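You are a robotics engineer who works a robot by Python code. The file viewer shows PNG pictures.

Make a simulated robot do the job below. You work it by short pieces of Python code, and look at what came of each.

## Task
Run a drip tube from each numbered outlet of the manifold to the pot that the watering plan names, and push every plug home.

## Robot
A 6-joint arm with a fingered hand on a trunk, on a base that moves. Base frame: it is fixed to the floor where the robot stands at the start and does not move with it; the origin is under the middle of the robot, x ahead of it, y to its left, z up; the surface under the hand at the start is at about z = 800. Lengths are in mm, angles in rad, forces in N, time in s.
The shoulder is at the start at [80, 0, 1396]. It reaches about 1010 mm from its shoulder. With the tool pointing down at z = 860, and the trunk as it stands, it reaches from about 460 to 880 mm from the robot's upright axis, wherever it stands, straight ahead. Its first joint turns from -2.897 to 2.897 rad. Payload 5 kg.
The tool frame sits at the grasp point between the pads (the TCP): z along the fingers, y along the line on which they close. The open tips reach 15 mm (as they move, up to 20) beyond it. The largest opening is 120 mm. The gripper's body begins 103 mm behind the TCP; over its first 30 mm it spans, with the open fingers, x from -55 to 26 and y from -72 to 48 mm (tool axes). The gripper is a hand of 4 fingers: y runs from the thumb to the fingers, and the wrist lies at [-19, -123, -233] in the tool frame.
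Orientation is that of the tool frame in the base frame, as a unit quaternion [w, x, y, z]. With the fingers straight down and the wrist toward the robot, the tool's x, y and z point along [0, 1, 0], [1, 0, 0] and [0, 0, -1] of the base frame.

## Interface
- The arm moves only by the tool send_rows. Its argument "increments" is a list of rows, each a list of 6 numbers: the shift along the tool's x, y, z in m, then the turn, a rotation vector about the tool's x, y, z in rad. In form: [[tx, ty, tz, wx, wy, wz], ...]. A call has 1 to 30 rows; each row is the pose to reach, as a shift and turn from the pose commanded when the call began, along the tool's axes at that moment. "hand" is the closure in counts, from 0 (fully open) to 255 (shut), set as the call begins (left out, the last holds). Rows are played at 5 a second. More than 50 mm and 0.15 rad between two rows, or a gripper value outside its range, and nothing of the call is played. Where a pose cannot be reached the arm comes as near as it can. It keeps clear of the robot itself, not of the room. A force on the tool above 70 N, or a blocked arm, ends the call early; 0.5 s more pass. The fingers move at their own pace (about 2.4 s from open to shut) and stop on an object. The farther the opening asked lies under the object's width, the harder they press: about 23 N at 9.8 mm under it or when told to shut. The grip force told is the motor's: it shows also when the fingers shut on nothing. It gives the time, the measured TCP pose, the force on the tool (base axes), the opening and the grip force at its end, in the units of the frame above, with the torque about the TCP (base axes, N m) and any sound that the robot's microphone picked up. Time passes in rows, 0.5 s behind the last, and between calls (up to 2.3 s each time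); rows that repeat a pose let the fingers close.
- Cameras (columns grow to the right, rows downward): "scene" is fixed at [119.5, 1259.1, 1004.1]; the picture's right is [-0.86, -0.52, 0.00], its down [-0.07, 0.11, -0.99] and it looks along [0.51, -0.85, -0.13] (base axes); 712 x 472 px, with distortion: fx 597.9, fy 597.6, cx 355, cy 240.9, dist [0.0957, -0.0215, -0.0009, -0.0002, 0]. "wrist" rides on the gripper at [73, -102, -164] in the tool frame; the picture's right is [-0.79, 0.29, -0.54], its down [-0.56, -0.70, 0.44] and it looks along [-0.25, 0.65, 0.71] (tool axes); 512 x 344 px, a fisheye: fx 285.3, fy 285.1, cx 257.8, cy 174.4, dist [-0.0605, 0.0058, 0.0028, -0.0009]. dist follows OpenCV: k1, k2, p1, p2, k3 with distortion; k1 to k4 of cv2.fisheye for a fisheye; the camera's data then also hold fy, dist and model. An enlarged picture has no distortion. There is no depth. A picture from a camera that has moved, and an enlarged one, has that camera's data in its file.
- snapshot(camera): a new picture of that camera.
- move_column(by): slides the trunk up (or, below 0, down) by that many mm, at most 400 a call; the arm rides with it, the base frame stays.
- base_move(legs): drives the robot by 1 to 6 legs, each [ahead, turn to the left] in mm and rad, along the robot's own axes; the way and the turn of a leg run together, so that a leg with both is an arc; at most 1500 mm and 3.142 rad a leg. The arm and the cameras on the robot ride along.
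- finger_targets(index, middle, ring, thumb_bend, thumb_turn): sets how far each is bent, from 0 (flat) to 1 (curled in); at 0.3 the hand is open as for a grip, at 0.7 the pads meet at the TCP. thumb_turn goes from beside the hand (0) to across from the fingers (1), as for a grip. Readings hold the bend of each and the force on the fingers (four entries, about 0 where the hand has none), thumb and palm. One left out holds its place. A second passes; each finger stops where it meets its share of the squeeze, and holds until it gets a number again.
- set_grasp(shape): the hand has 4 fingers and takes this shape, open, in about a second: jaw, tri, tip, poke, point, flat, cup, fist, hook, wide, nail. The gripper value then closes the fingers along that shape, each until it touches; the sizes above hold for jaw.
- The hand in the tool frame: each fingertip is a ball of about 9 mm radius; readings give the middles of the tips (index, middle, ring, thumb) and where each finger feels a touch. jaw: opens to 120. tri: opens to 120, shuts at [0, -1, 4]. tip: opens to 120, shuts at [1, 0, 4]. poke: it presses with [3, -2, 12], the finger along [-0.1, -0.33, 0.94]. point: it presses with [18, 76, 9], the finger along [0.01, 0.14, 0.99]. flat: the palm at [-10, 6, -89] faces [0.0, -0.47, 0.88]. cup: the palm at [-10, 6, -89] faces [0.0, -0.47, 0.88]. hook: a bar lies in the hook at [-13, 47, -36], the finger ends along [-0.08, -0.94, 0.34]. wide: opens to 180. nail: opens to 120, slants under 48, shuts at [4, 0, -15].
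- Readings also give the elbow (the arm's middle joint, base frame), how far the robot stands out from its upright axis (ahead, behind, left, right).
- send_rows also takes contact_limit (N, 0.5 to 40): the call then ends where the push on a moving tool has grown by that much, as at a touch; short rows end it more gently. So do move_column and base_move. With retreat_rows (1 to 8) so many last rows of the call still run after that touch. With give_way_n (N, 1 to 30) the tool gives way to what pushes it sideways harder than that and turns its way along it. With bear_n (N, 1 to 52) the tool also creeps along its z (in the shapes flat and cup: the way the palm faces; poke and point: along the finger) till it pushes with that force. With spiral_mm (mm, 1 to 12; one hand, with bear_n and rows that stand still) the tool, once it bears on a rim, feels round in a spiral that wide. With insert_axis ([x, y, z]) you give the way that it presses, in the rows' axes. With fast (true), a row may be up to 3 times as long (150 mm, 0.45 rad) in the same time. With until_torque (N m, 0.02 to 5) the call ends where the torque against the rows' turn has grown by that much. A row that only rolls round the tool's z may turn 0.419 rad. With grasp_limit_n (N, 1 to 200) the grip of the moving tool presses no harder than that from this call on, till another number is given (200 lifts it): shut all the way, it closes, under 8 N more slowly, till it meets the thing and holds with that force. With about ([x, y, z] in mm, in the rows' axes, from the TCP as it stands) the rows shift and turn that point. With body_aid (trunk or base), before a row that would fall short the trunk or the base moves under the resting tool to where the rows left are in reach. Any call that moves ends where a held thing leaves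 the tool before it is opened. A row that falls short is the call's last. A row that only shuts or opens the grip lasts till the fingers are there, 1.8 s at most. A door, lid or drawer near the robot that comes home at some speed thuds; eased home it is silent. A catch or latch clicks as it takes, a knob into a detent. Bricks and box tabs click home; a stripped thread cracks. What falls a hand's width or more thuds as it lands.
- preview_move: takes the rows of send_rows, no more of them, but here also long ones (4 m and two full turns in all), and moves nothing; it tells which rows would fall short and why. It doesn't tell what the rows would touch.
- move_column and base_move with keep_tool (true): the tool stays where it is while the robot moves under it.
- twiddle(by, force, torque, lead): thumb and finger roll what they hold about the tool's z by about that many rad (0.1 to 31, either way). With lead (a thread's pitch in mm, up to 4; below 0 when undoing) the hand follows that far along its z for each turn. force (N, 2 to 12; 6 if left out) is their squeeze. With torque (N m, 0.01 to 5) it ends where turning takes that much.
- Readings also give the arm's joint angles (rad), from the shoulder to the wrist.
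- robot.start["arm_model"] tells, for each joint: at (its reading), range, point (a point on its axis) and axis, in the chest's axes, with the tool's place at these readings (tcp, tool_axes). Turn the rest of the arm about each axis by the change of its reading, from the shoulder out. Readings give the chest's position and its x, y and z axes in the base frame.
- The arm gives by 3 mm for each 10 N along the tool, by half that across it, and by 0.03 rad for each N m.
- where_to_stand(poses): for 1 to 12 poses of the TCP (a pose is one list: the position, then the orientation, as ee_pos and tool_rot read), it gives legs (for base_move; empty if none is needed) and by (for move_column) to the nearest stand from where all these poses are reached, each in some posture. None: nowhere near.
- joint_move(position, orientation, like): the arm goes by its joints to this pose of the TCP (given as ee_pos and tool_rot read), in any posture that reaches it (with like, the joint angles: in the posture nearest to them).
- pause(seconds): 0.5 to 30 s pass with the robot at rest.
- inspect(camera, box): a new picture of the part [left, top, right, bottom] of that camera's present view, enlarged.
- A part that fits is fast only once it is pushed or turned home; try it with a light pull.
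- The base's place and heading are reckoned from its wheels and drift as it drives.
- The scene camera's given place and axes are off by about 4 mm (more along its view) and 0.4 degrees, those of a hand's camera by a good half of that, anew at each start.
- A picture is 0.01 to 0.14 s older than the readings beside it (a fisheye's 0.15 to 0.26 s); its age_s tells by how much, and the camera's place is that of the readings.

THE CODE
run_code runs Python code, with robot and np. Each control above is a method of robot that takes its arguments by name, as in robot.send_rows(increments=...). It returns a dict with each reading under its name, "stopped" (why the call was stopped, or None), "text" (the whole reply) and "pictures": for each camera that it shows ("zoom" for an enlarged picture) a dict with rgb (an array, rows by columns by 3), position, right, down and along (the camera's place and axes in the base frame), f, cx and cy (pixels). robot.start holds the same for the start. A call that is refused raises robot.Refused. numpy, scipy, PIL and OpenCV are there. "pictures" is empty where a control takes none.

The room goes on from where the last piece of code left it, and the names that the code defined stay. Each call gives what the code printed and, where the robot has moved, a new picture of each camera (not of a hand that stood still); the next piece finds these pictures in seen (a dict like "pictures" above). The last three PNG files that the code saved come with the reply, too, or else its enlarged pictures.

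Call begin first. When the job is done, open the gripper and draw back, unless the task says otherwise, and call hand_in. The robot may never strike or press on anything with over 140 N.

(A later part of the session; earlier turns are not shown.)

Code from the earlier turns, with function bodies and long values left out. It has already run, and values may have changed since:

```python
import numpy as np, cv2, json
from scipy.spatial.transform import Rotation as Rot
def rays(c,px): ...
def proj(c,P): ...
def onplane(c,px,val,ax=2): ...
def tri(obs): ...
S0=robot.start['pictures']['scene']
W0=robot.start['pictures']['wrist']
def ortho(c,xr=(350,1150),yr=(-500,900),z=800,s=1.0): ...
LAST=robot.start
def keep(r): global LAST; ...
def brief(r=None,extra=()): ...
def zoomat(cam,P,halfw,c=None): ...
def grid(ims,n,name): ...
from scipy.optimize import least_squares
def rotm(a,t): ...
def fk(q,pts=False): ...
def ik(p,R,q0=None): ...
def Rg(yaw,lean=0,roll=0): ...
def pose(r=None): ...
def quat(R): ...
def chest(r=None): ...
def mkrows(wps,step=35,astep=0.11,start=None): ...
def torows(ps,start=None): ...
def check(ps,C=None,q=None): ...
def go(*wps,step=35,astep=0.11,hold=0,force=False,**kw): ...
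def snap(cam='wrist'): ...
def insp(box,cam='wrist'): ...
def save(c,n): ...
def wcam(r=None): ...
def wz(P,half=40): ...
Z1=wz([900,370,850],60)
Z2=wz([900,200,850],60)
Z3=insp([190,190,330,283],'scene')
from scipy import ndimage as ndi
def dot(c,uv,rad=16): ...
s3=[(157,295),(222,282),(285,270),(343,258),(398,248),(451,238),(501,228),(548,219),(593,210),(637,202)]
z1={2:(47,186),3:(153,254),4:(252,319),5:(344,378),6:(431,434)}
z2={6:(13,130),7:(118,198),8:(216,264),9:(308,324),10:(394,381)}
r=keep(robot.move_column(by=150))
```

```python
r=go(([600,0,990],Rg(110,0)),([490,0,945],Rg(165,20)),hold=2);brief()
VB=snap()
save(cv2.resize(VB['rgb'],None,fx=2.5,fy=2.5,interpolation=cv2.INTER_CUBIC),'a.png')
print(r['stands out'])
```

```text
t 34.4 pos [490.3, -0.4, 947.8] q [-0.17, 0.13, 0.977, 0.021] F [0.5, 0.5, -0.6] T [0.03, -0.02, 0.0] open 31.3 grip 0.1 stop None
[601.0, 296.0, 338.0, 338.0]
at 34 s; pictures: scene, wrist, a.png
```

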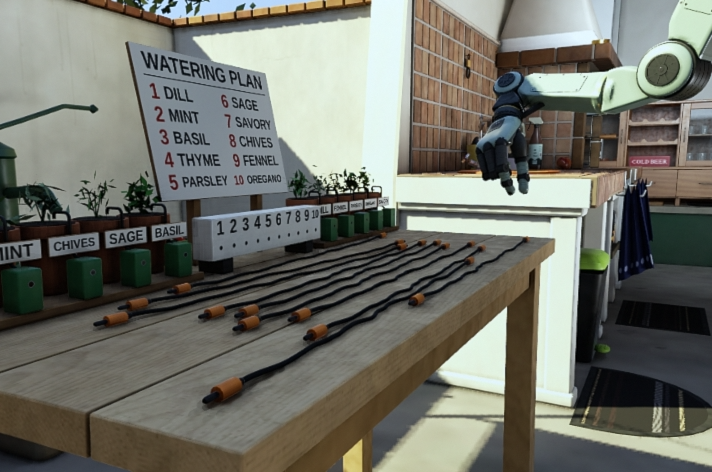

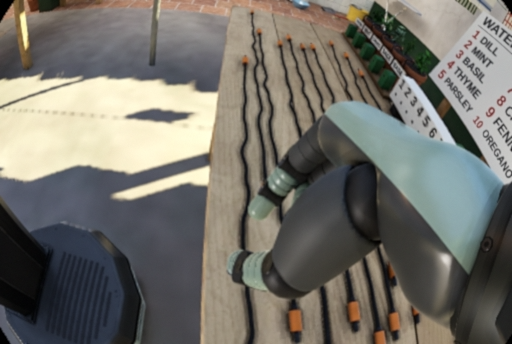

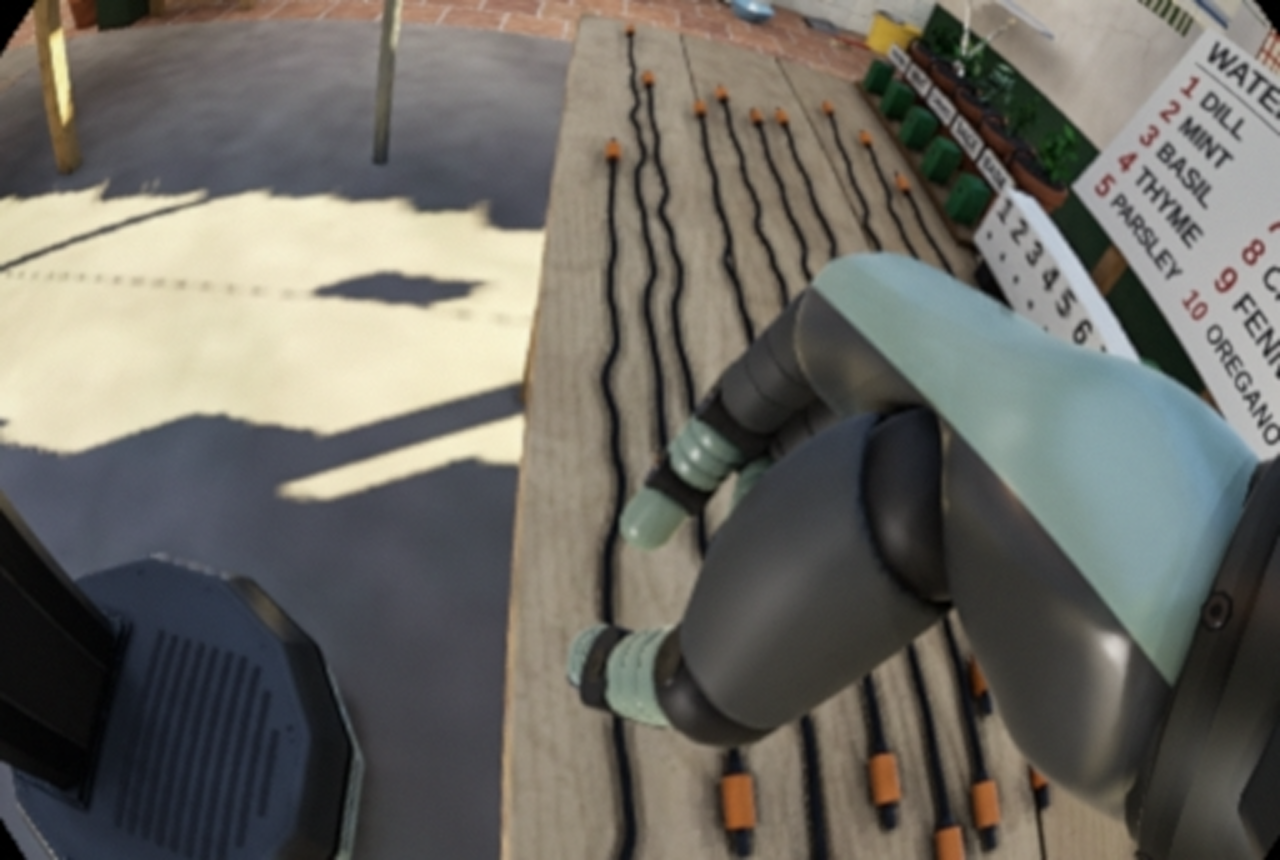

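```python
print('base',onplane(VB,np.array([[155,556],[240,578],[320,645],[355,745],[345,850]])/2.5,250))
print('edge',onplane(VB,np.array([[582,18],[548,200],[522,450],[505,700],[502,850]])/2.5,800))
a35=np.radians(3.5);EU=np.array([np.cos(a35),np.sin(a35),0]);EV=np.array([-np.sin(a35),np.cos(a35),0]);EZ=np.array([0,0,1.])
H0={k:np.array([880,304,848.])+EV*36*(6-k) for k in range(1,11)}
r=go(([620,100,960],Rg(100,0)));
r=keep(robot.move_column(by=-100))
CAL=[]
def view(p,R,targets,half=55):
    go((p,R),hold=3);brief()
    for P in targets:
        z=wz(P,half);z['pose']=pose();CAL.append(z)
try:
    view([740,230,930],Rg(90,0),[H0[2],H0[6]])
    view([740,60,930],Rg(90,0),[H0[8],[900,60,860]])
    view([740,200,900],Rg(50,25),[H0[5]])
    view([740,100,900],Rg(15,40),[H0[9]])
    view([700,330,900],Rg(35,40),[H0[3]])
    view([700,330,920],Rg(130,-20),[H0[2]])
    view([700,330,900],Rg(175,-40),[H0[4],H0[8]])
    view([740,130,900],Rg(170,-30),[H0[8]])
finally:
    ims=[]
    for z in CAL:
        im=z['rgb'].copy()
        for k,P in H0.items():
            u,v=proj(z,P)[0];cv2.circle(im,(int(u),int(v)),3,(255,0,0),-1)
        ims.append(im)
    grid(ims,4,'a.png')
```

```text
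base [[-60.51 249.22 250.  ]
 [ 86.75 253.5  250.  ]
 [226.33 188.34 250.  ]
 [298.1   66.4  250.  ]
 [305.14 -72.65 250.  ]]
edge [[398.21 924.74 800.  ]
 [429.65 407.25 800.  ]
 [450.36 149.88 800.  ]
 [460.8    2.68 800.  ]
 [466.56 -71.55 800.  ]]
t 40.7 pos [738.2, 233.5, 930.8] q [-0.001, 0.706, 0.709, 0.0] F [0.2, -0.2, 0.4] T [0.0, 0.0, 0.0] open 31.3 grip 0.1 stop None
t 42.4 pos [740.7, 57.8, 926.2] q [0.001, 0.707, 0.707, 0.0] F [0.0, -0.1, -0.1] T [0.01, 0.0, 0.02] open 31.3 grip 0.1 stop None
t 44.7 pos [739.3, 199.1, 901.4] q [-0.09, 0.886, 0.411, 0.196] F [-1.0, 0.4, -0.2] T [0.02, -0.02, 0.03] open 31.3 grip 0.1 stop None
t 46.6 pos [739.7, 101.3, 901.2] q [-0.045, 0.931, 0.122, 0.34] F [-0.5, 0.1, 0.2] T [-0.03, 0.03, 0.0] open 31.3 grip 0.0 stop None
t 48.9 pos [700.7, 329.2, 896.6] q [-0.102, 0.896, 0.285, 0.325] F [-0.2, -1.2, 0.5] T [0.0, 0.0, 0.02] open 31.4 grip 0.1 stop None
t 53.1 pos [699.7, 330.4, 922.6] q [0.155, 0.416, 0.893, -0.071] F [-0.2, -0.6, -0.3] T [0.04, 0.01, -0.01] open 31.4 grip 0.0 stop None
t 55.4 pos [700.9, 329.4, 899.6] q [0.344, 0.042, 0.938, -0.015] F [0.5, -0.5, -0.7] T [0.01, 0.0, -0.03] open 31.4 grip 0.1 stop None
t 57.3 pos [739.6, 132.0, 900.5] q [0.258, 0.082, 0.962, -0.023] F [0.3, -0.8, -0.8] T [-0.03, 0.01, 0.02] open 31.4 grip 0.0 stop None
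at 57 s; pictures: scene, wrist
```

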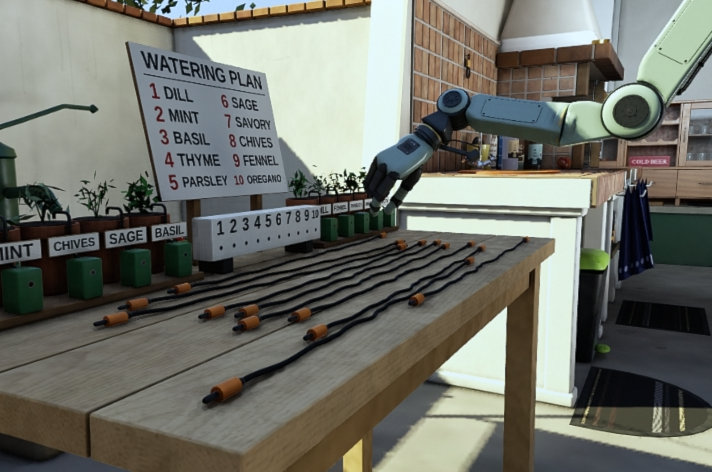

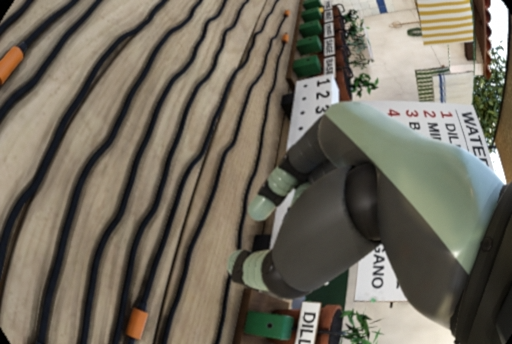

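View /workdir/runs/start0/a.png

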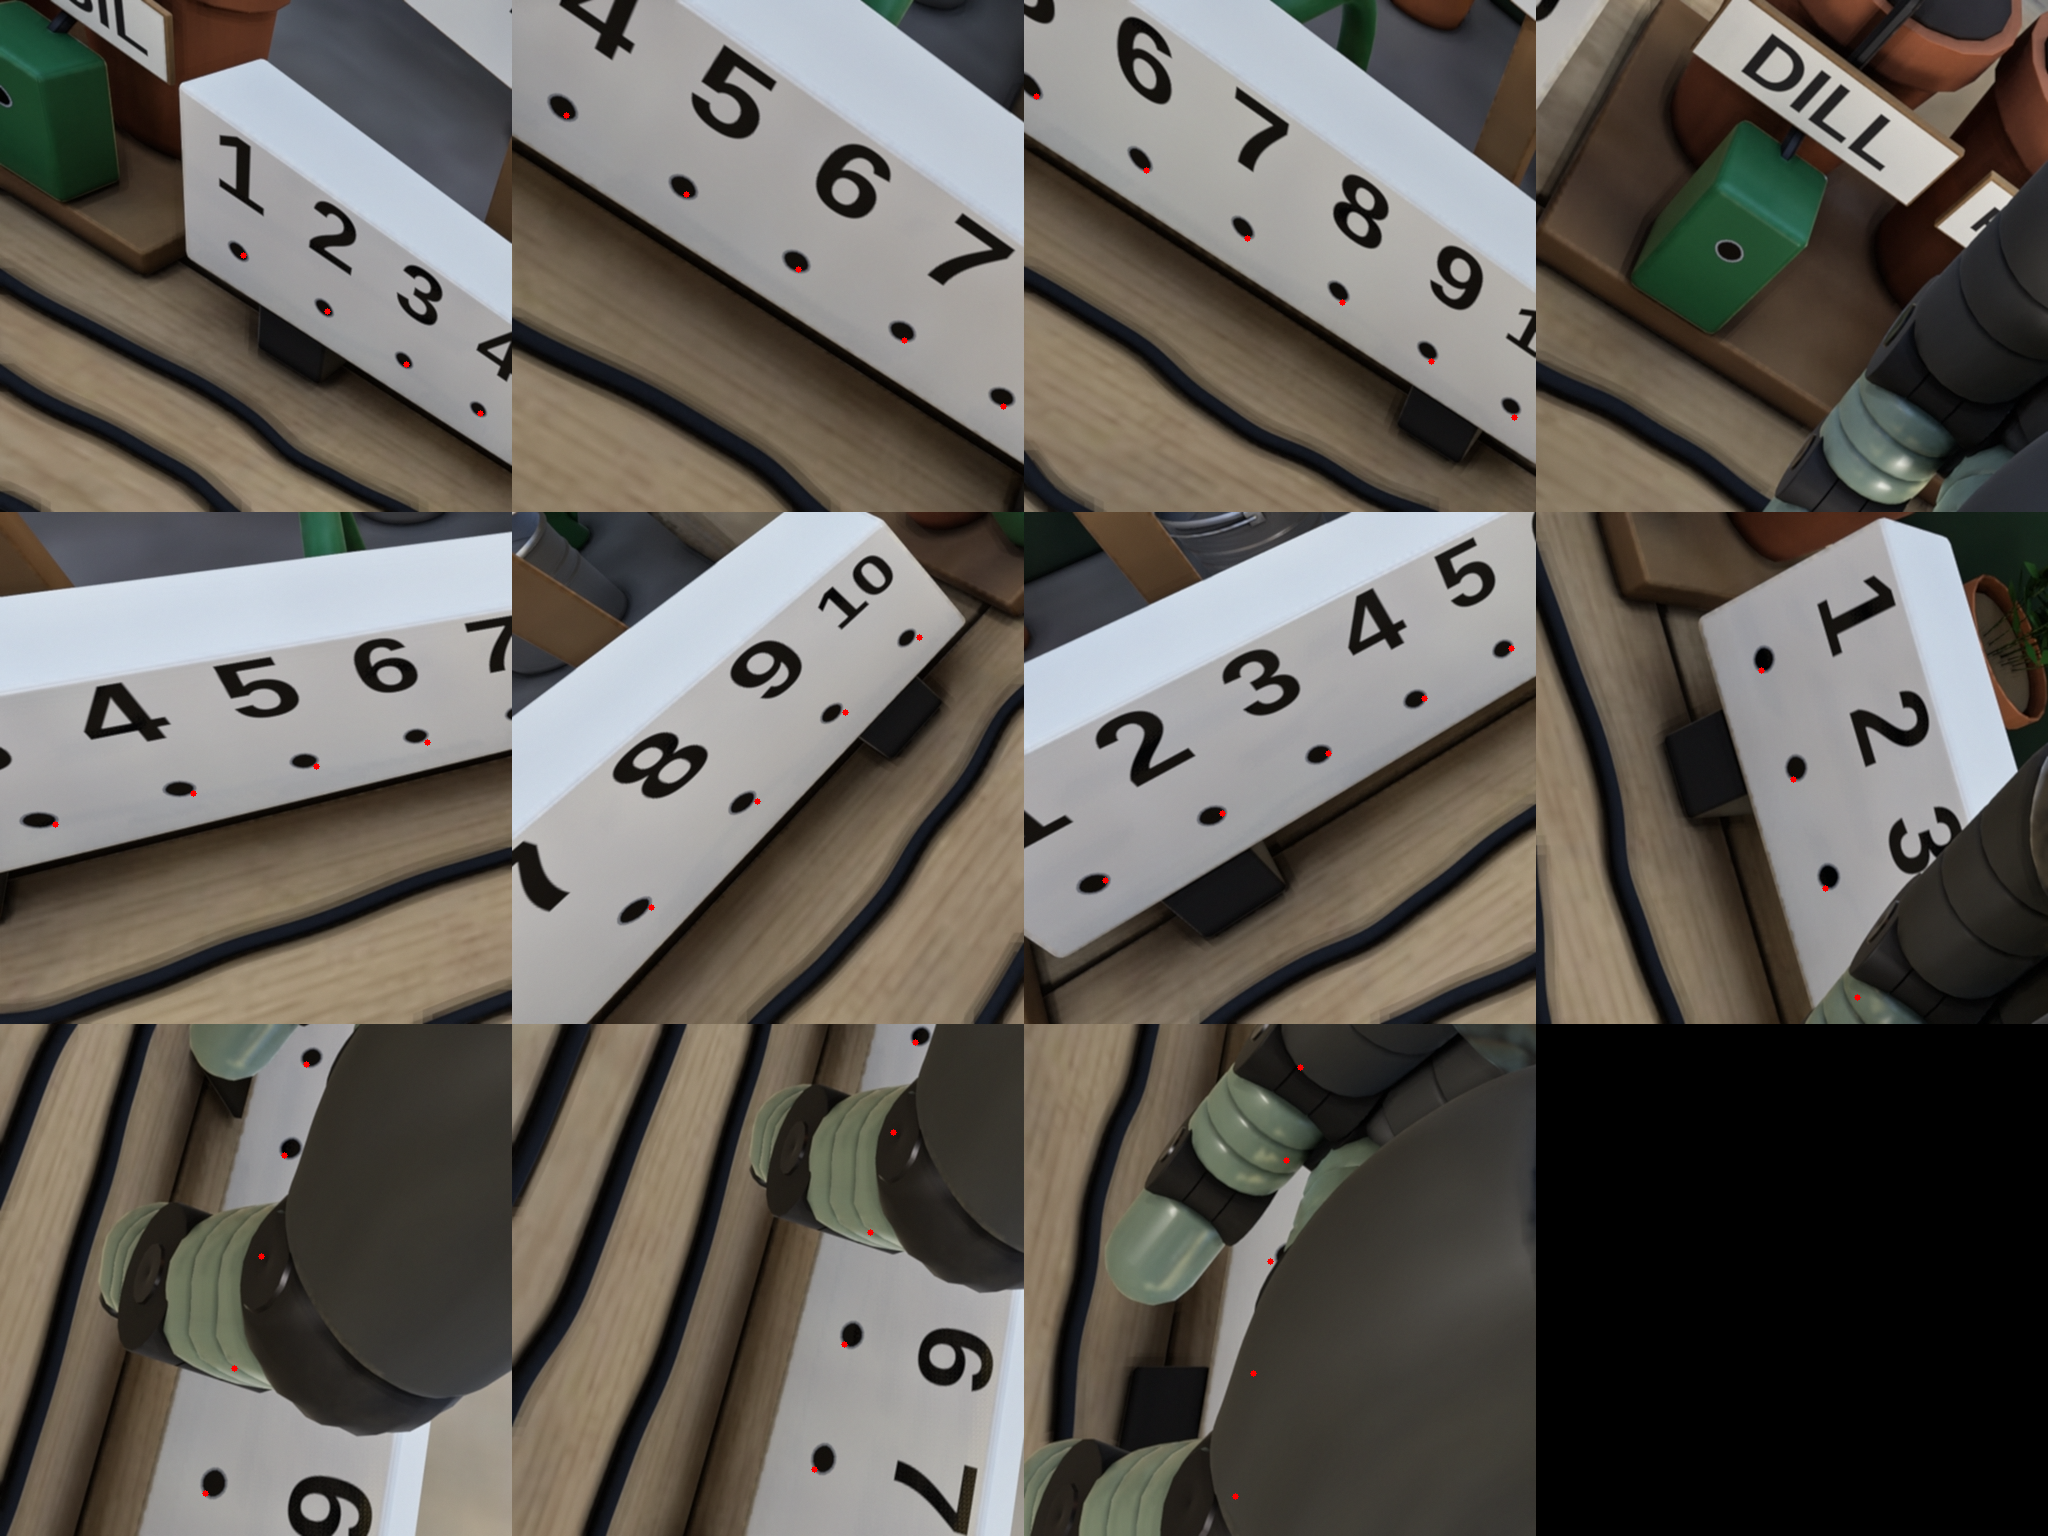

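```python
obs={0:{1:(238,251),2:(324,307),3:(404,360),4:(478,409)},1:{4:(50,107),5:(171,187),6:(284,262),7:(390,331),8:(490,397)},
2:{6:(116,159),7:(218,227),8:(314,291),9:(403,351),10:(486,406)},4:{3:(39,308),4:(179,277),5:(304,249),6:(415,224)},
5:{7:(122,397),8:(230,290),9:(319,201),10:(394,126)},6:{1:(69,371),2:(187,304),3:(294,242),4:(391,187),5:(478,137)},
7:{1:(228,147),2:(260,256),3:(292,364)},8:{2:(311,33),3:(290,124),6:(213,459)},9:{6:(339,311),7:(310,435)}}
OB=[(i,k,dot(CAL[i],uv,20)) for i,d in obs.items() for k,uv in d.items()]
def corr(c,x):
    c=dict(c);M=np.array([c['right'],c['down'],c['along']]).T
    c['position']=np.array(c['position'])+M@x[:3];M=M@Rot.from_rotvec(x[3:6]/1000).as_matrix()
    c['right'],c['down'],c['along']=M.T;return c
def hole(m,k):
    a=np.radians(m[3]);return m[:3]+np.array([-np.sin(a),np.cos(a),0])*m[4]*(6-k)
def res(x):
    out=[]
    for i,k,uv in OB:
        c=corr(CAL[i],x[:6]);P=hole(x[6:],k);d=np.linalg.norm(P-c['position'])
        out+=list((proj(c,P)[0]-uv)*d/c['f'])
    return np.r_[np.array(out)/0.5,x[:3]/2.5,x[3:6]/4.5]
s=least_squares(res,np.r_[np.zeros(6),880,304,848,3.5,36]);print(s.x, np.sqrt(np.diag(np.linalg.inv(s.jac.T@s.jac))))
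rr=res(s.x)[:-6].reshape(-1,2)*0.5
for i in obs: print(i,rr[[j for j,o in enumerate(OB) if o[0]==i]].mean(0),rr[[j for j,o in enumerate(OB) if o[0]==i]].std(0))
HE=s.x[:6].copy();MAN=s.x[6:].copy()
```

```text
[  0.9    0.7   -1.96   3.44  -0.76  -3.61 879.49 307.21 851.35   4.2   35.88] [0.56 0.73 0.44 1.76 1.75 1.11 0.39 0.15 0.38 0.07 0.03]
0 [-0.64 -0.88] [0.07 0.15]
1 [-0.72 -0.54] [0.02 0.14]
2 [0.54 0.19] [0.23 0.03]
4 [0.75 0.96] [0.08 0.1 ]
5 [-0.18  0.17] [0.19 0.03]
6 [ 0.03 -0.61] [0.06 0.16]
7 [-0.37  1.16] [0.04 0.08]
8 [0.45 0.01] [0.14 0.12]
9 [0.12 0.1 ] [0.04 0.04]
at 57 s; pictures: none, as the robot has not moved
```

```python
_wz=wz
def wz(P,half=40):
    z=corr(_wz(P,half),HE);z['pose']=pose();return z
def wsnap():
    z=corr(snap(),HE);z['pose']=pose();return z
go(([700,0,920],Rg(110,0)),([735,-70,880],Rg(90,0)),hold=3);brief()
A1=wz([780,-30,808],30);B1=wz([890,40,855],50);B2=wz([900,-40,855],50)
go(([760,-50,880],Rg(20,35)),hold=3);brief()
A2=wz([780,-30,808],45);B3=wz([890,40,855],60);B4=wz([900,-80,855],60)
grid([A1,B1,B2],3,'a.png');grid([A2,B3,B4],3,'b.png')
```

```text
t 61.0 pos [733.9, -71.8, 878.8] q [0.0, 0.707, 0.707, -0.002] F [-0.5, 0.5, -0.4] T [-0.02, 0.04, 0.02] open 31.4 grip 0.1 stop None
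t 64.3 pos [759.7, -49.7, 880.5] q [-0.053, 0.939, 0.164, 0.298] F [-0.8, -0.8, -0.2] T [0.03, -0.05, 0.03] open 31.4 grip 0.0 stop None
at 64 s; pictures: scene, wrist, a.png, b.png
```

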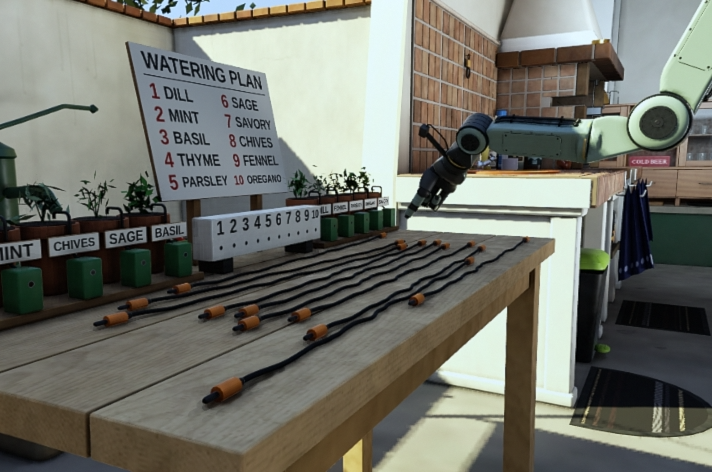

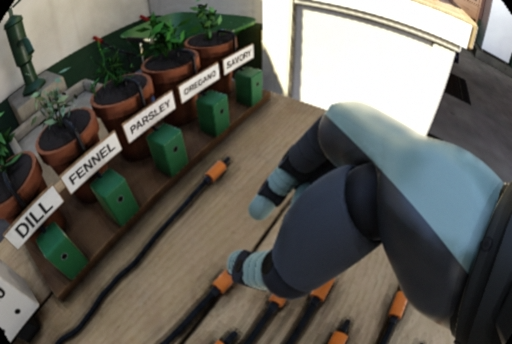

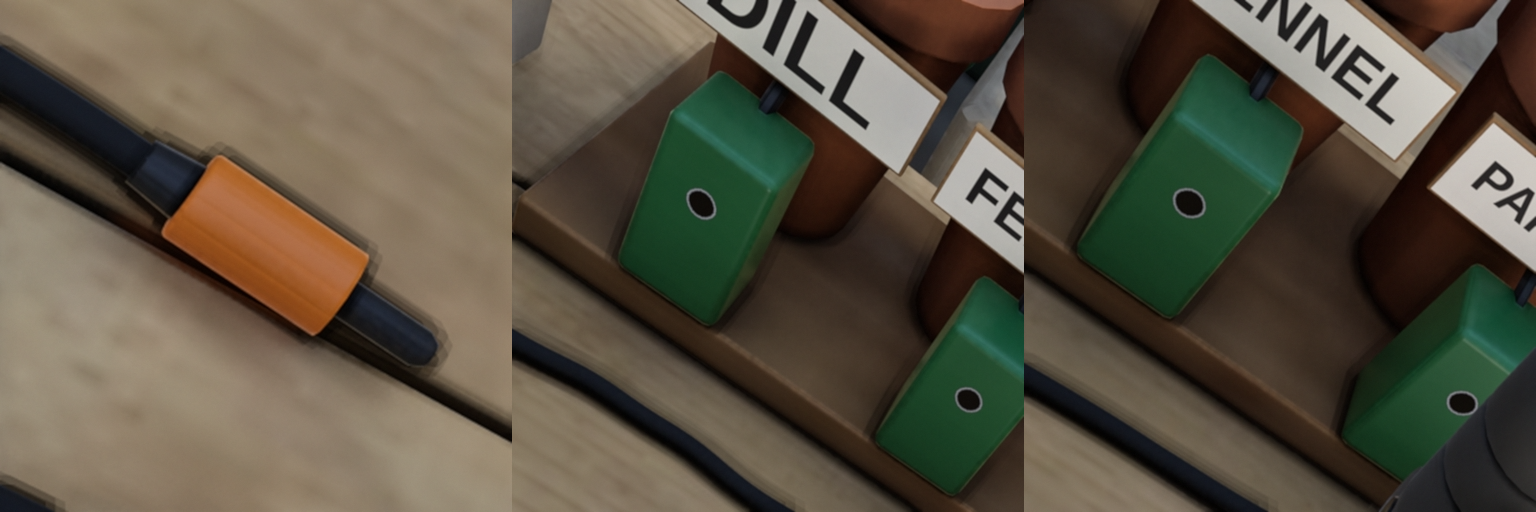

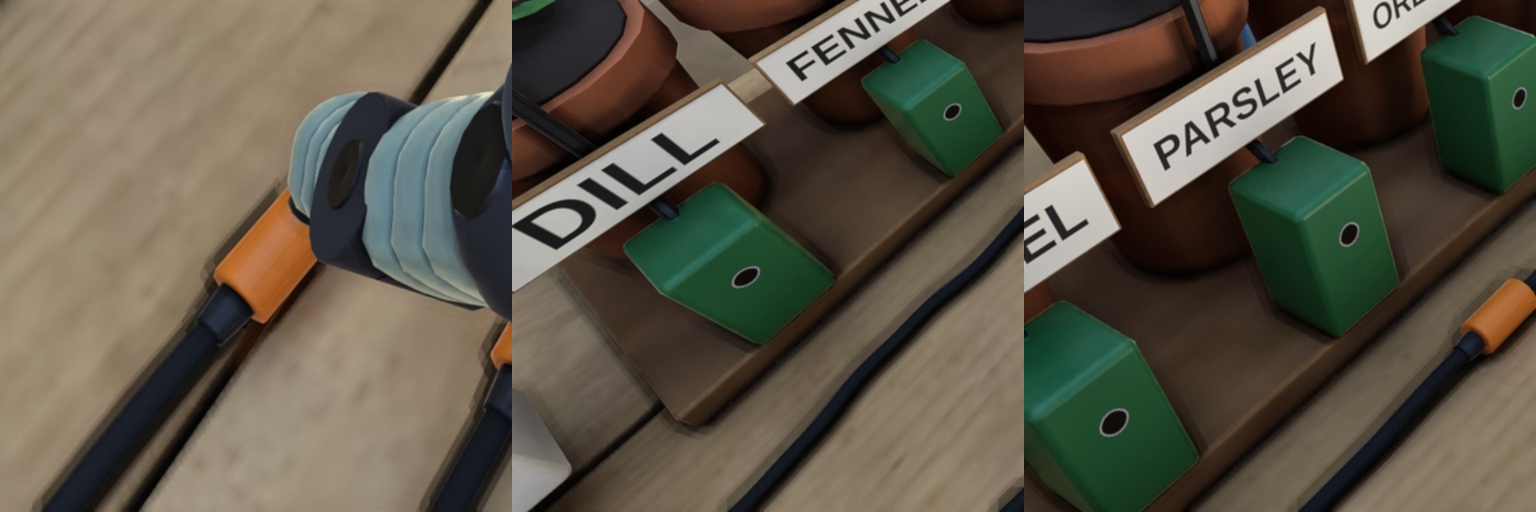

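```python
print('DILL',tri([(B1,(189,204)),(B3,(234,277)),(corr(CAL[3],HE),(192,250))]))
print('FENNEL',tri([(B1,(456,400)),(B2,(165,202)),(B3,(440,112)),(B4,(90,422))]))
print('PARSLEY',tri([(B2,(438,403)),(B4,(325,234))]))
print('ORE',onplane(B4,[(496,98)],853))
print('plug rear',tri([(A1,(189,194)),(A2,(238,297))]))
print('label corner',tri([(B1,(391,174)),(B3,(253,125))]),tri([(B1,(432,98)),(B3,(210,83))]))
for z in (806,808):
    P=onplane(A1,[(189,194),(342,295),(435,354),(141,166),(218,155),(163,232),(368,254),(316,336),(357,284),(337,315)],z)
    print(P, np.linalg.norm(P[0]-P[1]),np.linalg.norm(P[2]-P[1]),np.linalg.norm(P[0]-P[3]),np.linalg.norm(P[4]-P[5]))
def width(c,a,b,P):
    d=rays(c,[a,b]);return np.arccos(d[0]@d[1])*np.linalg.norm(P-c['position'])
print(width(A1,(293,203),(240,285),P[0]),width(A1,(397,306),(374,341),P[1]),width(A1,(78,88),(55,128),P[3]))
```

```text
DILL (array([896.86,  76.65, 850.46]), [0.5246866098618999, 0.9163383932305501, 0.5454459020321286])
FENNEL (array([900.94, -10.61, 852.49]), [0.6243011562637957, 0.743520297472487, 0.7715987909181093, 0.5616879555347549])
PARSLEY (array([908.74, -97.89, 851.62]), [0.7152884173234195, 0.7152884173233303])
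ORE [[ 913.01 -182.67  853.  ]]
plug rear (array([777.87, -15.45, 807.44]), [0.44225928739193265, 0.44225928739201936])
label corner (array([924.64,  39.97, 879.92]), [1.3737723216484485, 1.3737723216483373]) (array([923.22,  40.1 , 904.67]), [1.0590570713772736, 1.059057071377132])
[[779.02 -15.95 806.  ]
 [778.81 -42.19 806.  ]
 [779.01 -58.6  806.  ]
 [778.59  -8.25 806.  ]
 [787.18 -16.4  806.  ]
 [771.57 -15.78 806.  ]
 [787.16 -42.65 806.  ]
 [770.77 -41.75 806.  ]
 [781.77 -43.36 806.  ]
 [775.54 -42.96 806.  ]] 26.246284436860787 16.409829392699994 7.712484658049191 15.626757700106626
[[777.78 -15.8  808.  ]
 [777.57 -41.83 808.  ]
 [777.77 -58.1  808.  ]
 [777.35  -8.17 808.  ]
 [785.87 -16.25 808.  ]
 [770.39 -15.64 808.  ]
 [785.85 -42.29 808.  ]
 [769.6  -41.39 808.  ]
 [780.5  -42.99 808.  ]
 [774.33 -42.59 808.  ]] 26.026541617340804 16.272440720133083 7.647913113519091 15.4959251700684
13.678254916767175 5.96940180280304 6.314448171946637
at 64 s; pictures: none, as the robot has not moved
```

```python
TF=np.array([879.5,307.2,np.radians(4.1)])   # table frame in odometry frame
def T2B(P):
    P=np.array(P,float);R=rotm(EZ,TF[2]);return P@R.T+np.r_[TF[:2],0]
def B2T(P):
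    P=np.array(P,float);R=rotm(EZ,TF[2]);return (P-np.r_[TF[:2],0])@R
def RT(yaw,lean=0,roll=0): return Rg(yaw+np.degrees(TF[2]),lean,roll)
HV={k:35.9*(6-k) for k in range(1,11)}
for i,n in enumerate(['DILL','FENNEL','PARSLEY','OREGANO','SAVORY']): HV[n]=-231-87.5*i
for i,n in enumerate(['BASIL','SAGE','CHIVES','MINT','THYME']): HV[n]=267+87.5*i
HZ=851.3
def HP(k): return T2B([0,HV[k],HZ])
go(([740,0,930],Rg(50,25)),([700,100,980],Rg(80,10)))
tp=T2B([-770,-150,0]);x,y,h=LAST['robot x, y, heading']
a=np.arctan2(tp[1]-y,tp[0]-x);d=np.hypot(tp[1]-y,tp[0]-x)
r=keep(robot.base_move(legs=[[0,float(a-h)],[float(d),0],[0,float(TF[2]+np.pi/2-a)]],keep_tool=True));print(r['text'])
```

```text
time: 84.8
ee_pos: [701.8, 93.6, 978.8]
tool_rot: [-0.059, 0.767, 0.636, 0.064]
force: [-0.3, -0.2, 0.2]
ft_torque: [0.03, -0.01, 0.01]
opening: 31.4
grip_force: 0.0
shape: tip
bend: [0.59, 0.93, 0.95, 0.59, 1.0]
finger forces: [0.0, 0.0, 0.1, 0.0, 0.0, 0.1]
fingertips: [[1.1, 23.7, 4.6], [-11.9, -3.9, -54.8], [-33.3, -7.4, -64.9], [0.1, -24.5, 2.1]]
joint angles: [1.894, 0.29, 0.0, 1.815, 0.19, -1.473, 0.017]
elbow: [269.9, 140.8, 1069.0]
trunk travel left (down, up): [-726.0, 114.0]
robot x, y, heading: [125.9, 102.6, 1.623]
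stands out: [296.0, 296.0, 338.0, 629.0]
chest position: [126.5, 103.3, 1447.2]
chest axes: [[-0.0509, 0.9987, 0.0], [-0.9987, -0.0509, 0.0001], [0.0001, 0.0, 1.0]]
at 85 s; pictures: scene, wrist
```

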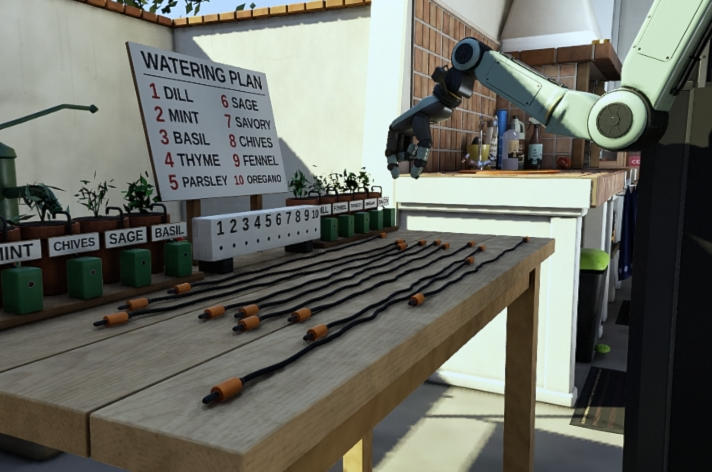

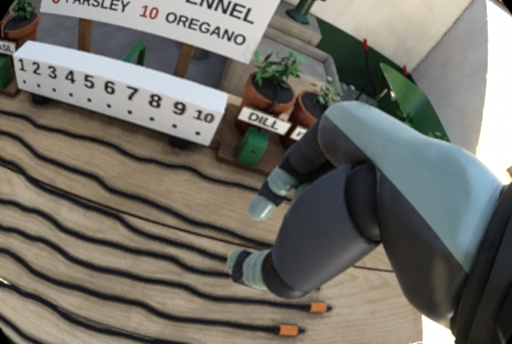

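```python
def rect(c,O,e1,e2,r1,r2,s=4):
    a=np.arange(r1[0],r1[1],1/s);b=np.arange(r2[0],r2[1],1/s)
    A,B=np.meshgrid(a,b);P=O+A[...,None]*e1+B[...,None]*e2
    uv=proj(c,P.reshape(-1,3)).astype(np.float32)
    uv[((P.reshape(-1,3)-c['position'])@c['along'])<1]=-10
    return cv2.remap(c['rgb'],uv[:,0].reshape(A.shape),uv[:,1].reshape(A.shape),cv2.INTER_LINEAR),P,uv.reshape(A.shape+(2,))
def axesT():
    R=rotm(EZ,TF[2]);return R[:,0],R[:,1]
def findhole(c,P0,rng=(14,14)):
    eu,ev=axesT();s=4
    im,P,uv=rect(c,P0,-ev,-EZ,(-rng[0]-7,rng[0]+7),(-rng[1]-7,rng[1]+7),s)
    g=im.max(2).astype(np.float32)
    H,W=c['rgb'].shape[:2];valid=(uv[...,0]>1)&(uv[...,0]<W-2)&(uv[...,1]>1)&(uv[...,1]<H-2)
    yy,xx=np.mgrid[-24:25,-24:25]/s;rr=np.hypot(xx,yy);an=np.arctan2(yy,xx)
    f=lambda m:cv2.filter2D(g,-1,(m/m.sum()).astype(np.float32))
    disk=f(rr<2.3)
    ring=np.min([f((rr>3.8)&(rr<5.6)&(np.cos(an-t)>0.9)) for t in np.arange(8)*np.pi/4],0)
    sc=(ring+8)/(disk+8);sc[~ndi.binary_erosion(valid,iterations=24)]=0
    j,i=np.unravel_index(sc.argmax(),sc.shape)
    if sc[j,i]<1.5: return None
    w=g[j-22:j+23,i-22:i+23];m=(w<(disk[j,i]+ring[j,i])/2)&(rr[2:-2,2:-2]<5.2)
    lab,n=ndi.label(m);m=lab==lab[22,22]
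    if not 15<m.sum()/s/s<55: return None
    cy,cx=ndi.center_of_mass(m)
    Q=P[j,i]+(cx-22)/s*(-ev)+(cy-22)/s*(-EZ)
    return proj(c,Q)[0],sc[j,i]
def loc(keys,half=55,rng=(14,14),show=None,yawsig=0.004,pics=None):
    global TF
    zs=pics or [wz(HP(k),half) for k in keys];O=[]
    for z in zs:
        for k in HV:
            uv=proj(z,HP(k))[0]
            if (HP(k)-z['position'])@z['along']>0 and 0<uv[0]<512 and 0<uv[1]<512:
                h=findhole(z,HP(k),rng)
                if h: O.append((z,k,h[0]))
    if show:
        ims=[]
        for z in zs:
            im=z['rgb'].copy()
            for zz,k,uv in O:
                if zz is z: cv2.circle(im,(int(uv[0]),int(uv[1])),2,(255,0,0),-1)
            ims.append(im)
        grid(ims,len(ims),show)
    if not O: print('loc: no holes');return None
    T0=TF.copy();Q=np.array([onplane(z,uv,HZ)[0] for z,k,uv in O]);vs=np.array([HV[k] for z,k,uv in O])
    def rs(t): return np.r_[(np.c_[t[0]-vs*np.sin(t[2]),t[1]+vs*np.cos(t[2])]-Q[:,:2]).ravel()/0.6,(t[2]-T0[2])/yawsig]
    s=least_squares(rs,T0,loss='soft_l1',x_scale=[1,1,0.003]);before=HP(O[0][1]);TF=s.x
    print('loc',[k for z,k,uv in O],'shift',HP(O[0][1])[:2]-before[:2],'yaw',round(np.degrees(TF[2]),2),'maxres',np.abs(rs(TF)[:-1]).max().round(1)*0.6)
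    return O
def robT():
    x,y,h=LAST['robot x, y, heading'];p=B2T([x,y,0]);return np.array([p[0],p[1],np.degrees(h-TF[2])-90])
def tp(): return B2T(pose()[0])
go((T2B([-130,-200,920]),RT(80,10)),hold=3)
O=loc([8,'DILL'],show='a.png',yawsig=0.02);print(robT(),tp())
for z,k,uv in O: print(k,B2T(onplane(z,uv,HZ)[0])-[0,HV[k],0])
```

```text
loc [6, 7, 8, 9, 'DILL'] shift [ 3.1  -7.06] yaw 3.78 maxres 0.24
[-768.07 -147.23   -0.79] [-133.47 -193.96  921.5 ]
6 [ -0.01  -0.06 851.3 ]
7 [  0.01  -0.06 851.3 ]
8 [  0.01  -0.06 851.3 ]
9 [  0.02  -0.06 851.3 ]
DILL [ -0.04   0.27 851.3 ]
at 86 s; pictures: scene, wrist, a.png
```

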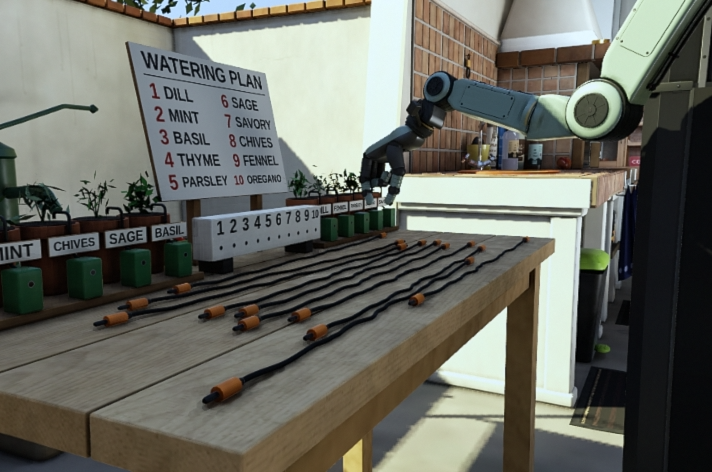

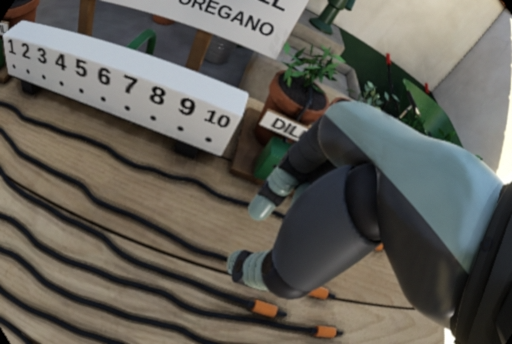

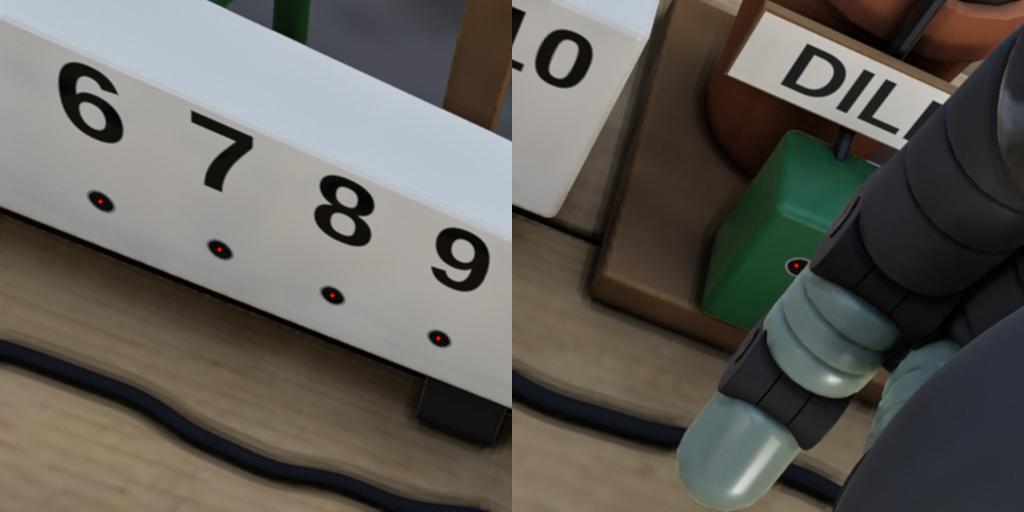

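```python
TF0=np.array([879.5,307.2,np.radians(4.1)])
SE=np.zeros(6)
def sfix(c,se=None):
    c=corr(c,SE if se is None else se)
    R=rotm(EZ,TF[2]-TF0[2])
    c['position']=R@(c['position']-np.r_[TF0[:2],0])+np.r_[TF[:2],0]
    for k in('right','down','along'): c[k]=R@c[k]
    return c
def sraw(P,half=60):
    u,v=proj(sfix(S0),P)[0];hh=half*472/712
    u=min(max(u,half),712-half);v=min(max(v,hh),472-hh)
    return insp([u-half,v-hh,u+half,v+hh],'scene')
def sz(P,half=60): return sfix(sraw(P,half))
def mark(c,Ps,col=(255,0,0),r=2,im=None):
    im=c['rgb'].copy() if im is None else im
    for u,v in proj(c,Ps):
        if abs(u)<5000 and abs(v)<5000: cv2.circle(im,(int(round(u)),int(round(v))),r,col,-1)
    return im
SR=[sraw(HP('CHIVES'),70),sraw(HP('BASIL')),sraw(HP(6)),sraw(HP('PARSLEY'))]
print(SR[0]['position'])
grid([mark(sfix(c),[HP(k) for k in HV]) for c in SR],2,'a.png')
```

```text
[ 119.5 1259.1 1004.1]
at 86 s; pictures: a.png
```

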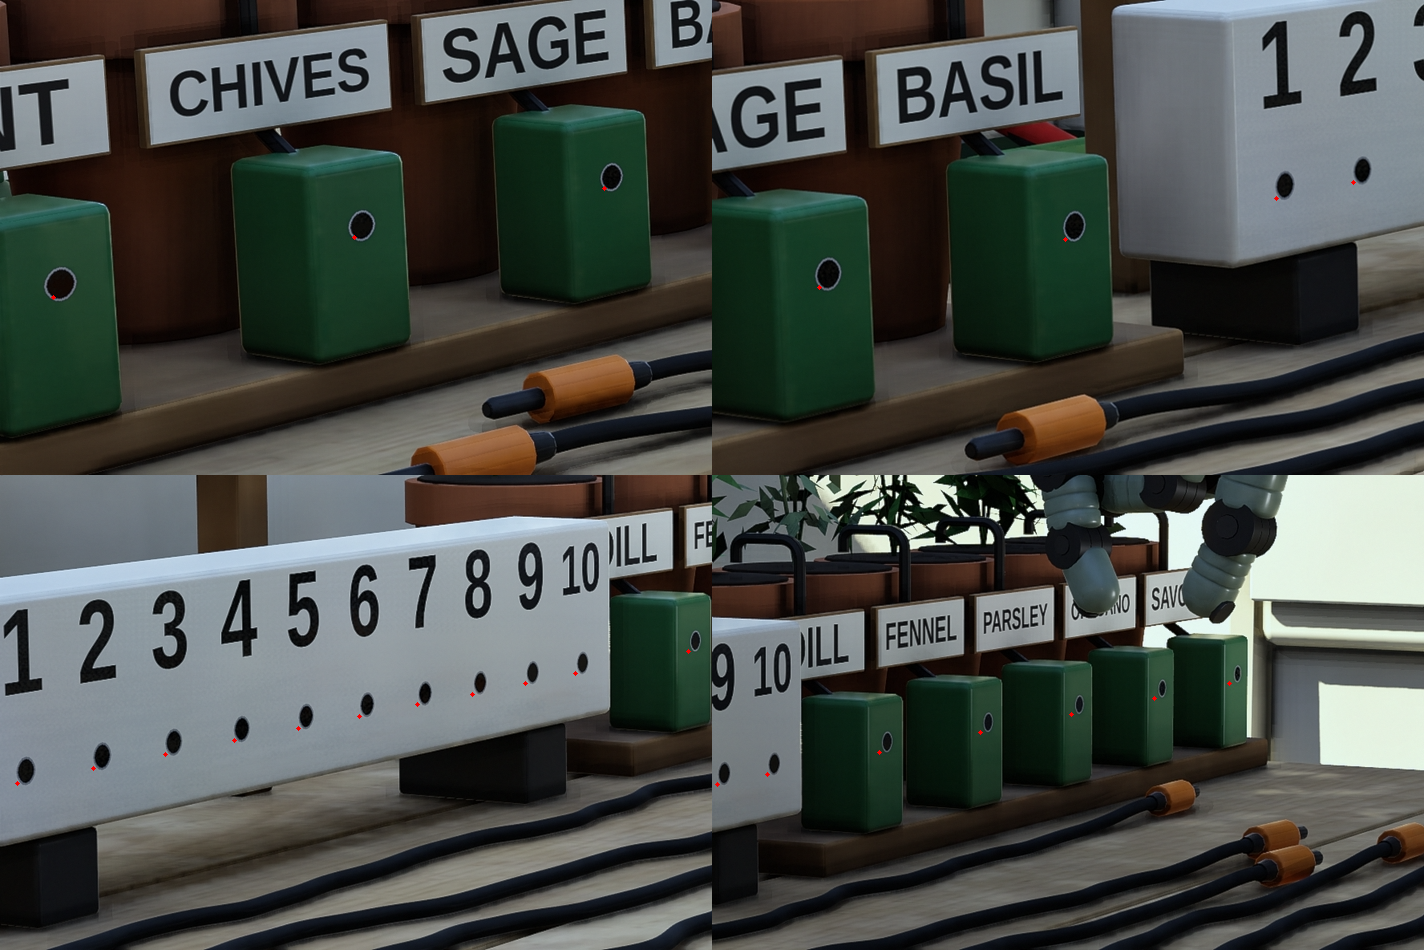

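```python
so=[(0,'MINT',(60,284)),(0,'CHIVES',(362,226)),(0,'SAGE',(612,177)),(1,'SAGE',(116,273)),(1,'BASIL',(362,226)),(1,1,(573,185)),(1,2,(650,170))]
so+=[(2,k+1,uv) for k,uv in enumerate([(25,296),(102,281),(173,267),(241,254),(306,241),(367,229),(425,218),(480,207),(532,197),(582,188)])]
so+=[(3,'DILL',(175,267)),(3,'FENNEL',(276,246)),(3,'PARSLEY',(367,229)),(3,'OREGANO',(450,213)),(3,'SAVORY',(525,199))]
so=[(i,k,dot(SR[i],uv,16) if isinstance(k,int) else np.array(uv,float)) for i,k,uv in so]
pl=T2B((np.array([777.7,-28.8,807])-np.r_[TF0[:2],0])@rotm(EZ,TF0[2]))
def res(x):
    out=[]
    for i,k,uv in so:
        c=sfix(SR[i],x);d=np.linalg.norm(HP(k)-c['position']);out+=list((proj(c,HP(k))[0]-uv)*d/c['f']/0.3)
    c=sfix(SR[3],x);out+=list((proj(c,pl)[0]-(560,363))*1450/c['f']/1.0)
    return np.r_[out,x[:3]/5,x[3:]/7]
s=least_squares(res,np.zeros(6));SE=s.x;print(SE);print((res(SE)[:-6].reshape(-1,2)*0.3).T)
def topview(c,ur=(-460,40),vr=(-680,680),z=806,s=1.0,gridstep=50):
    eu,ev=axesT();im,P,uv=rect(c,T2B([0,0,z]),-ev,-eu,(-vr[1],-vr[0]),(-ur[1],-ur[0]),s)
    im=im.copy()
    if gridstep:
        for v in range(int(np.ceil(vr[0]/gridstep))*gridstep,int(vr[1])+1,gridstep):
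            x=int((vr[1]-v)*s);cv2.line(im,(x,0),(x,6),(255,255,0),1);cv2.putText(im,str(v),(x-14,18),0,0.36,(255,255,0),1)
            for u in range(int(np.ceil(ur[0]/gridstep))*gridstep,int(ur[1])+1,gridstep): cv2.circle(im,(x,int((ur[1]-u)*s)),1,(255,255,0),-1)
        for u in range(int(np.ceil(ur[0]/gridstep))*gridstep,int(ur[1])+1,gridstep):
            cv2.putText(im,str(u),(0,int((ur[1]-u)*s)+4),0,0.36,(255,255,0),1)
    return im
c=sfix(S0)
print(B2T(onplane(c,[[182,288],[137,304],[116,319],[214,312],[248,311],[249,323],[302,315],[317,332],[227,390],[417,299]],807)))
w=corr(W0,HE);Pp=onplane(w,[[202,165],[120,174],[71,167],[112,208],[117,235],[75,240],[103,292],[53,297]],807)
print((Pp-np.r_[TF0[:2],0])@rotm(EZ,TF0[2]));print(B2T(onplane(c,[[470,260],[525,240]],807)))
save(topview(wsnap()),'a.png')
```

```text
[-0.42  3.79  0.78 -0.45 -1.93  2.53]
[[ 0.22 -0.09 -0.23 -0.01 -0.03 -0.14 -0.12 -0.14 -0.1   0.01  0.06  0.09  0.15  0.15  0.15  0.21  0.18 -0.05 -0.04  0.01 -0.17 -0.05 -0.18]
 [-0.08 -0.2  -0.04  0.2   0.    0.07  0.02  0.04  0.02  0.05  0.03  0.01  0.01  0.   -0.02 -0.01 -0.03 -0.24  0.33  0.04  0.02 -0.28  0.31]]
[[ -30.61  309.92  807.  ]
 [ -50.74  416.95  807.  ]
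 [ -89.44  485.97  807.  ]
 [-175.66  406.92  807.  ]
 [-212.3   383.51  807.  ]
 [-249.9   430.95  807.  ]
 [-287.2   370.17  807.  ]
 [-344.1   428.22  807.  ]
 [-365.28  613.39  807.  ]
 [-385.63  219.97  807.  ]]
[[ -28.81 -434.57  807.  ]
 [-122.79 -328.79  807.  ]
 [-157.8  -259.14  807.  ]
 [-174.95 -344.69  807.  ]
 [-205.16 -368.76  807.  ]
 [-243.58 -320.83  807.  ]
 [-285.19 -383.82  807.  ]
 [-328.06 -326.81  807.  ]]
[[-353.94 -148.95  807.  ]
 [-386.51 -509.33  807.  ]]
at 86 s; pictures: a.png
```

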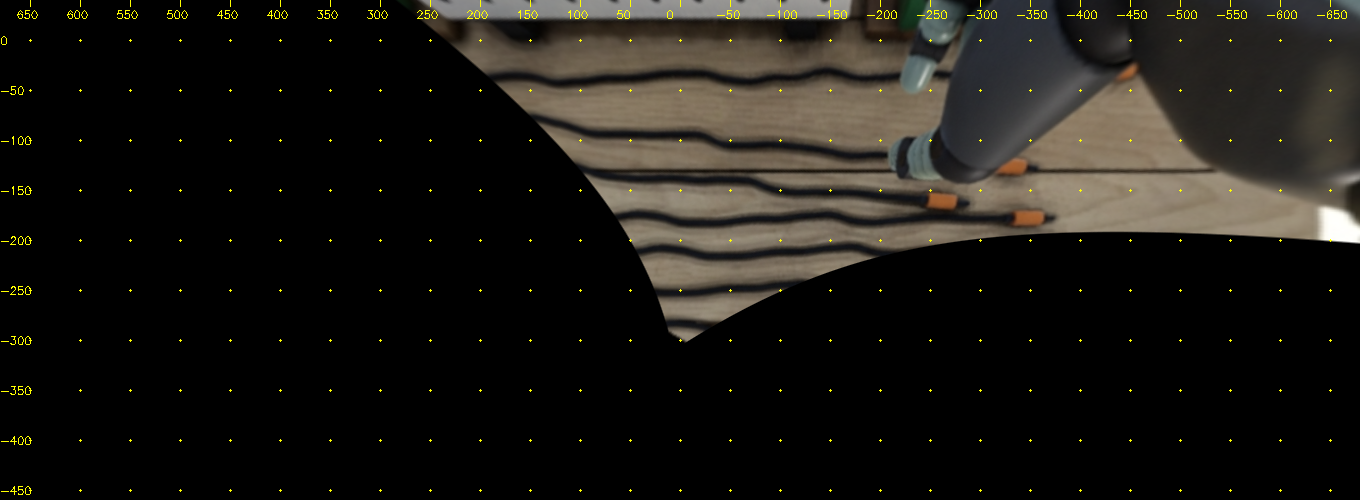

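```python
c=sfix(S0)
print('floor: counter corner, bin, pedal, leg',B2T(onplane(c,[[576,408],[590,362],[603,352],[440,383]],0)))
print('table corners',B2T(onplane(c,[[554,239],[186,457]],800)))
print('leg top/bottom',B2T(onplane(c,[[507,300],[538,280],[532,470]],T2B([-420,-620,0])[1],ax=1)))
def ikT(PT,yaw,lean,vr,cz,ur=-768,roll=0):
    cR=rotm(EZ,np.pi/2);cp=np.array([ur,vr,cz])
    a=np.arctan2(PT[1]-vr-80,PT[0]-ur)
    q,e=ik(cR.T@(np.array(PT,float)-cp),cR.T@Rg(yaw,lean,roll),[np.pi/2-a,0.6,0,1.2,np.radians(yaw-90-np.degrees(a))*0.6,-1.4,0])
    return q,e,(cR@fk(q,True)[2][2]+cp)[2]
for PT,yaw,lean in (([-10,0,857],0,30),([-60,0,812],90,0),([-60,0,812],90,30),([-70,0,812],180,0),([-70,0,812],180,-20),([-70,0,812],-20,30),([-150,0,900],0,30),([-380,0,812],90,30),([-380,0,812],90,0)):
    print(PT,yaw,lean)
    for cz in (1250,1320,1400):
        print('  ',cz,[dv for dv in range(-500,501,50) if (lambda t:t[1]<1 and t[0][3]>0.3 and t[2]>930)(ikT(PT,yaw,lean,dv-80,cz))])
```

```text
floor: counter corner, bin, pedal, leg [[ -404.51 -1515.79    -0.  ]
 [ -390.49 -2147.48     0.  ]
 [ -431.63 -2350.16     0.  ]
 [  173.35 -1518.12     0.  ]]
table corners [[-437.74 -616.56  800.  ]
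 [-406.55  706.93  800.  ]]
leg top/bottom [[-320.37 -626.58  623.29]
 [-400.98 -621.26  687.43]
 [-398.55 -621.42  157.17]]
[-10, 0, 857] 0 30
   1250 [-200, -150, -100, -50, 0, 50, 100, 150, 200, 250, 300, 350, 400, 450]
   1320 [-150, -100, -50, 0, 50, 100, 150, 200, 250, 300, 350, 400]
   1400 [-50, 0, 50, 100, 150, 200, 250, 300]
[-60, 0, 812] 90 0
   1250 [-400, -350, -300, -250, -200, -150, -100, -50, 0, 50, 100, 150, 200, 250, 300, 350, 400]
   1320 [-350, -300, -250, -200, -150, -100, -50, 0, 50, 100, 150, 200, 250, 300, 350]
   1400 [-300, -250, -200, -150, -100, -50, 0, 50, 100, 150, 200, 250]
[-60, 0, 812] 90 30
   1250 [-500, -450, -400, -350, -300, -250, -200, -50, 0, 50, 100, 150, 200, 250]
   1320 [-450, -400, -350, -300, -250, -200, -150, -100, -50, 0, 50, 100, 150, 200]
   1400 [-350, -300, -250, -200, -150, -100, -50, 0, 50, 100]
[-70, 0, 812] 180 0
   1250 [-150, -100, -50]
   1320 []
   1400 []
[-70, 0, 812] 180 -20
   1250 [-450, -400, -350, -300, -250, -200, -150, -100, -50, 0, 50, 100, 150, 200]
   1320 [-400, -350, -300, -250, -200, -150, -100, -50, 0, 50, 100, 150]
   1400 [-250, -200, -150, -100, -50, 0]
[-70, 0, 812] -20 30
   1250 [-150, -100, -50, 0, 50, 100, 150, 200, 250, 300, 350, 400, 450, 500]
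   1320 [-100, -50, 0, 50, 100, 150, 200, 250, 300, 350, 400, 450]
   1400 [0, 50, 100, 150, 200, 250, 300]
[-150, 0, 900] 0 30
   1250 [-400, -350, -300, -250, -200, -150, 400, 450, 500]
   1320 [-400, -350, -300, -250, -200, -150, -100, -50, 0, 50, 100, 150, 200, 250, 300, 350, 400, 450, 500]
   1400 [-350, -300, -250, -200, -150, -100, -50, 0, 50, 100, 150, 200, 250, 300, 350, 400, 450, 500]
[-380, 0, 812] 90 30
   1250 [400, 450, 500]
   1320 [250, 300, 350, 400, 450]
   1400 [-500, -450, -400, -350, -300, -250, -200, -150, -100, -50, 0, 50, 100, 150, 200, 250, 300, 350, 400]
[-380, 0, 812] 90 0
   1250 [500]
   1320 [-500, -450, -400, 350, 400, 450, 500]
   1400 [-500, -450, -400, -350, -300, -250, -200, -150, -100, -50, 0, 50, 100, 150, 200, 250, 300, 350, 400, 450, 500]
at 86 s; pictures: none, as the robot has not moved
```

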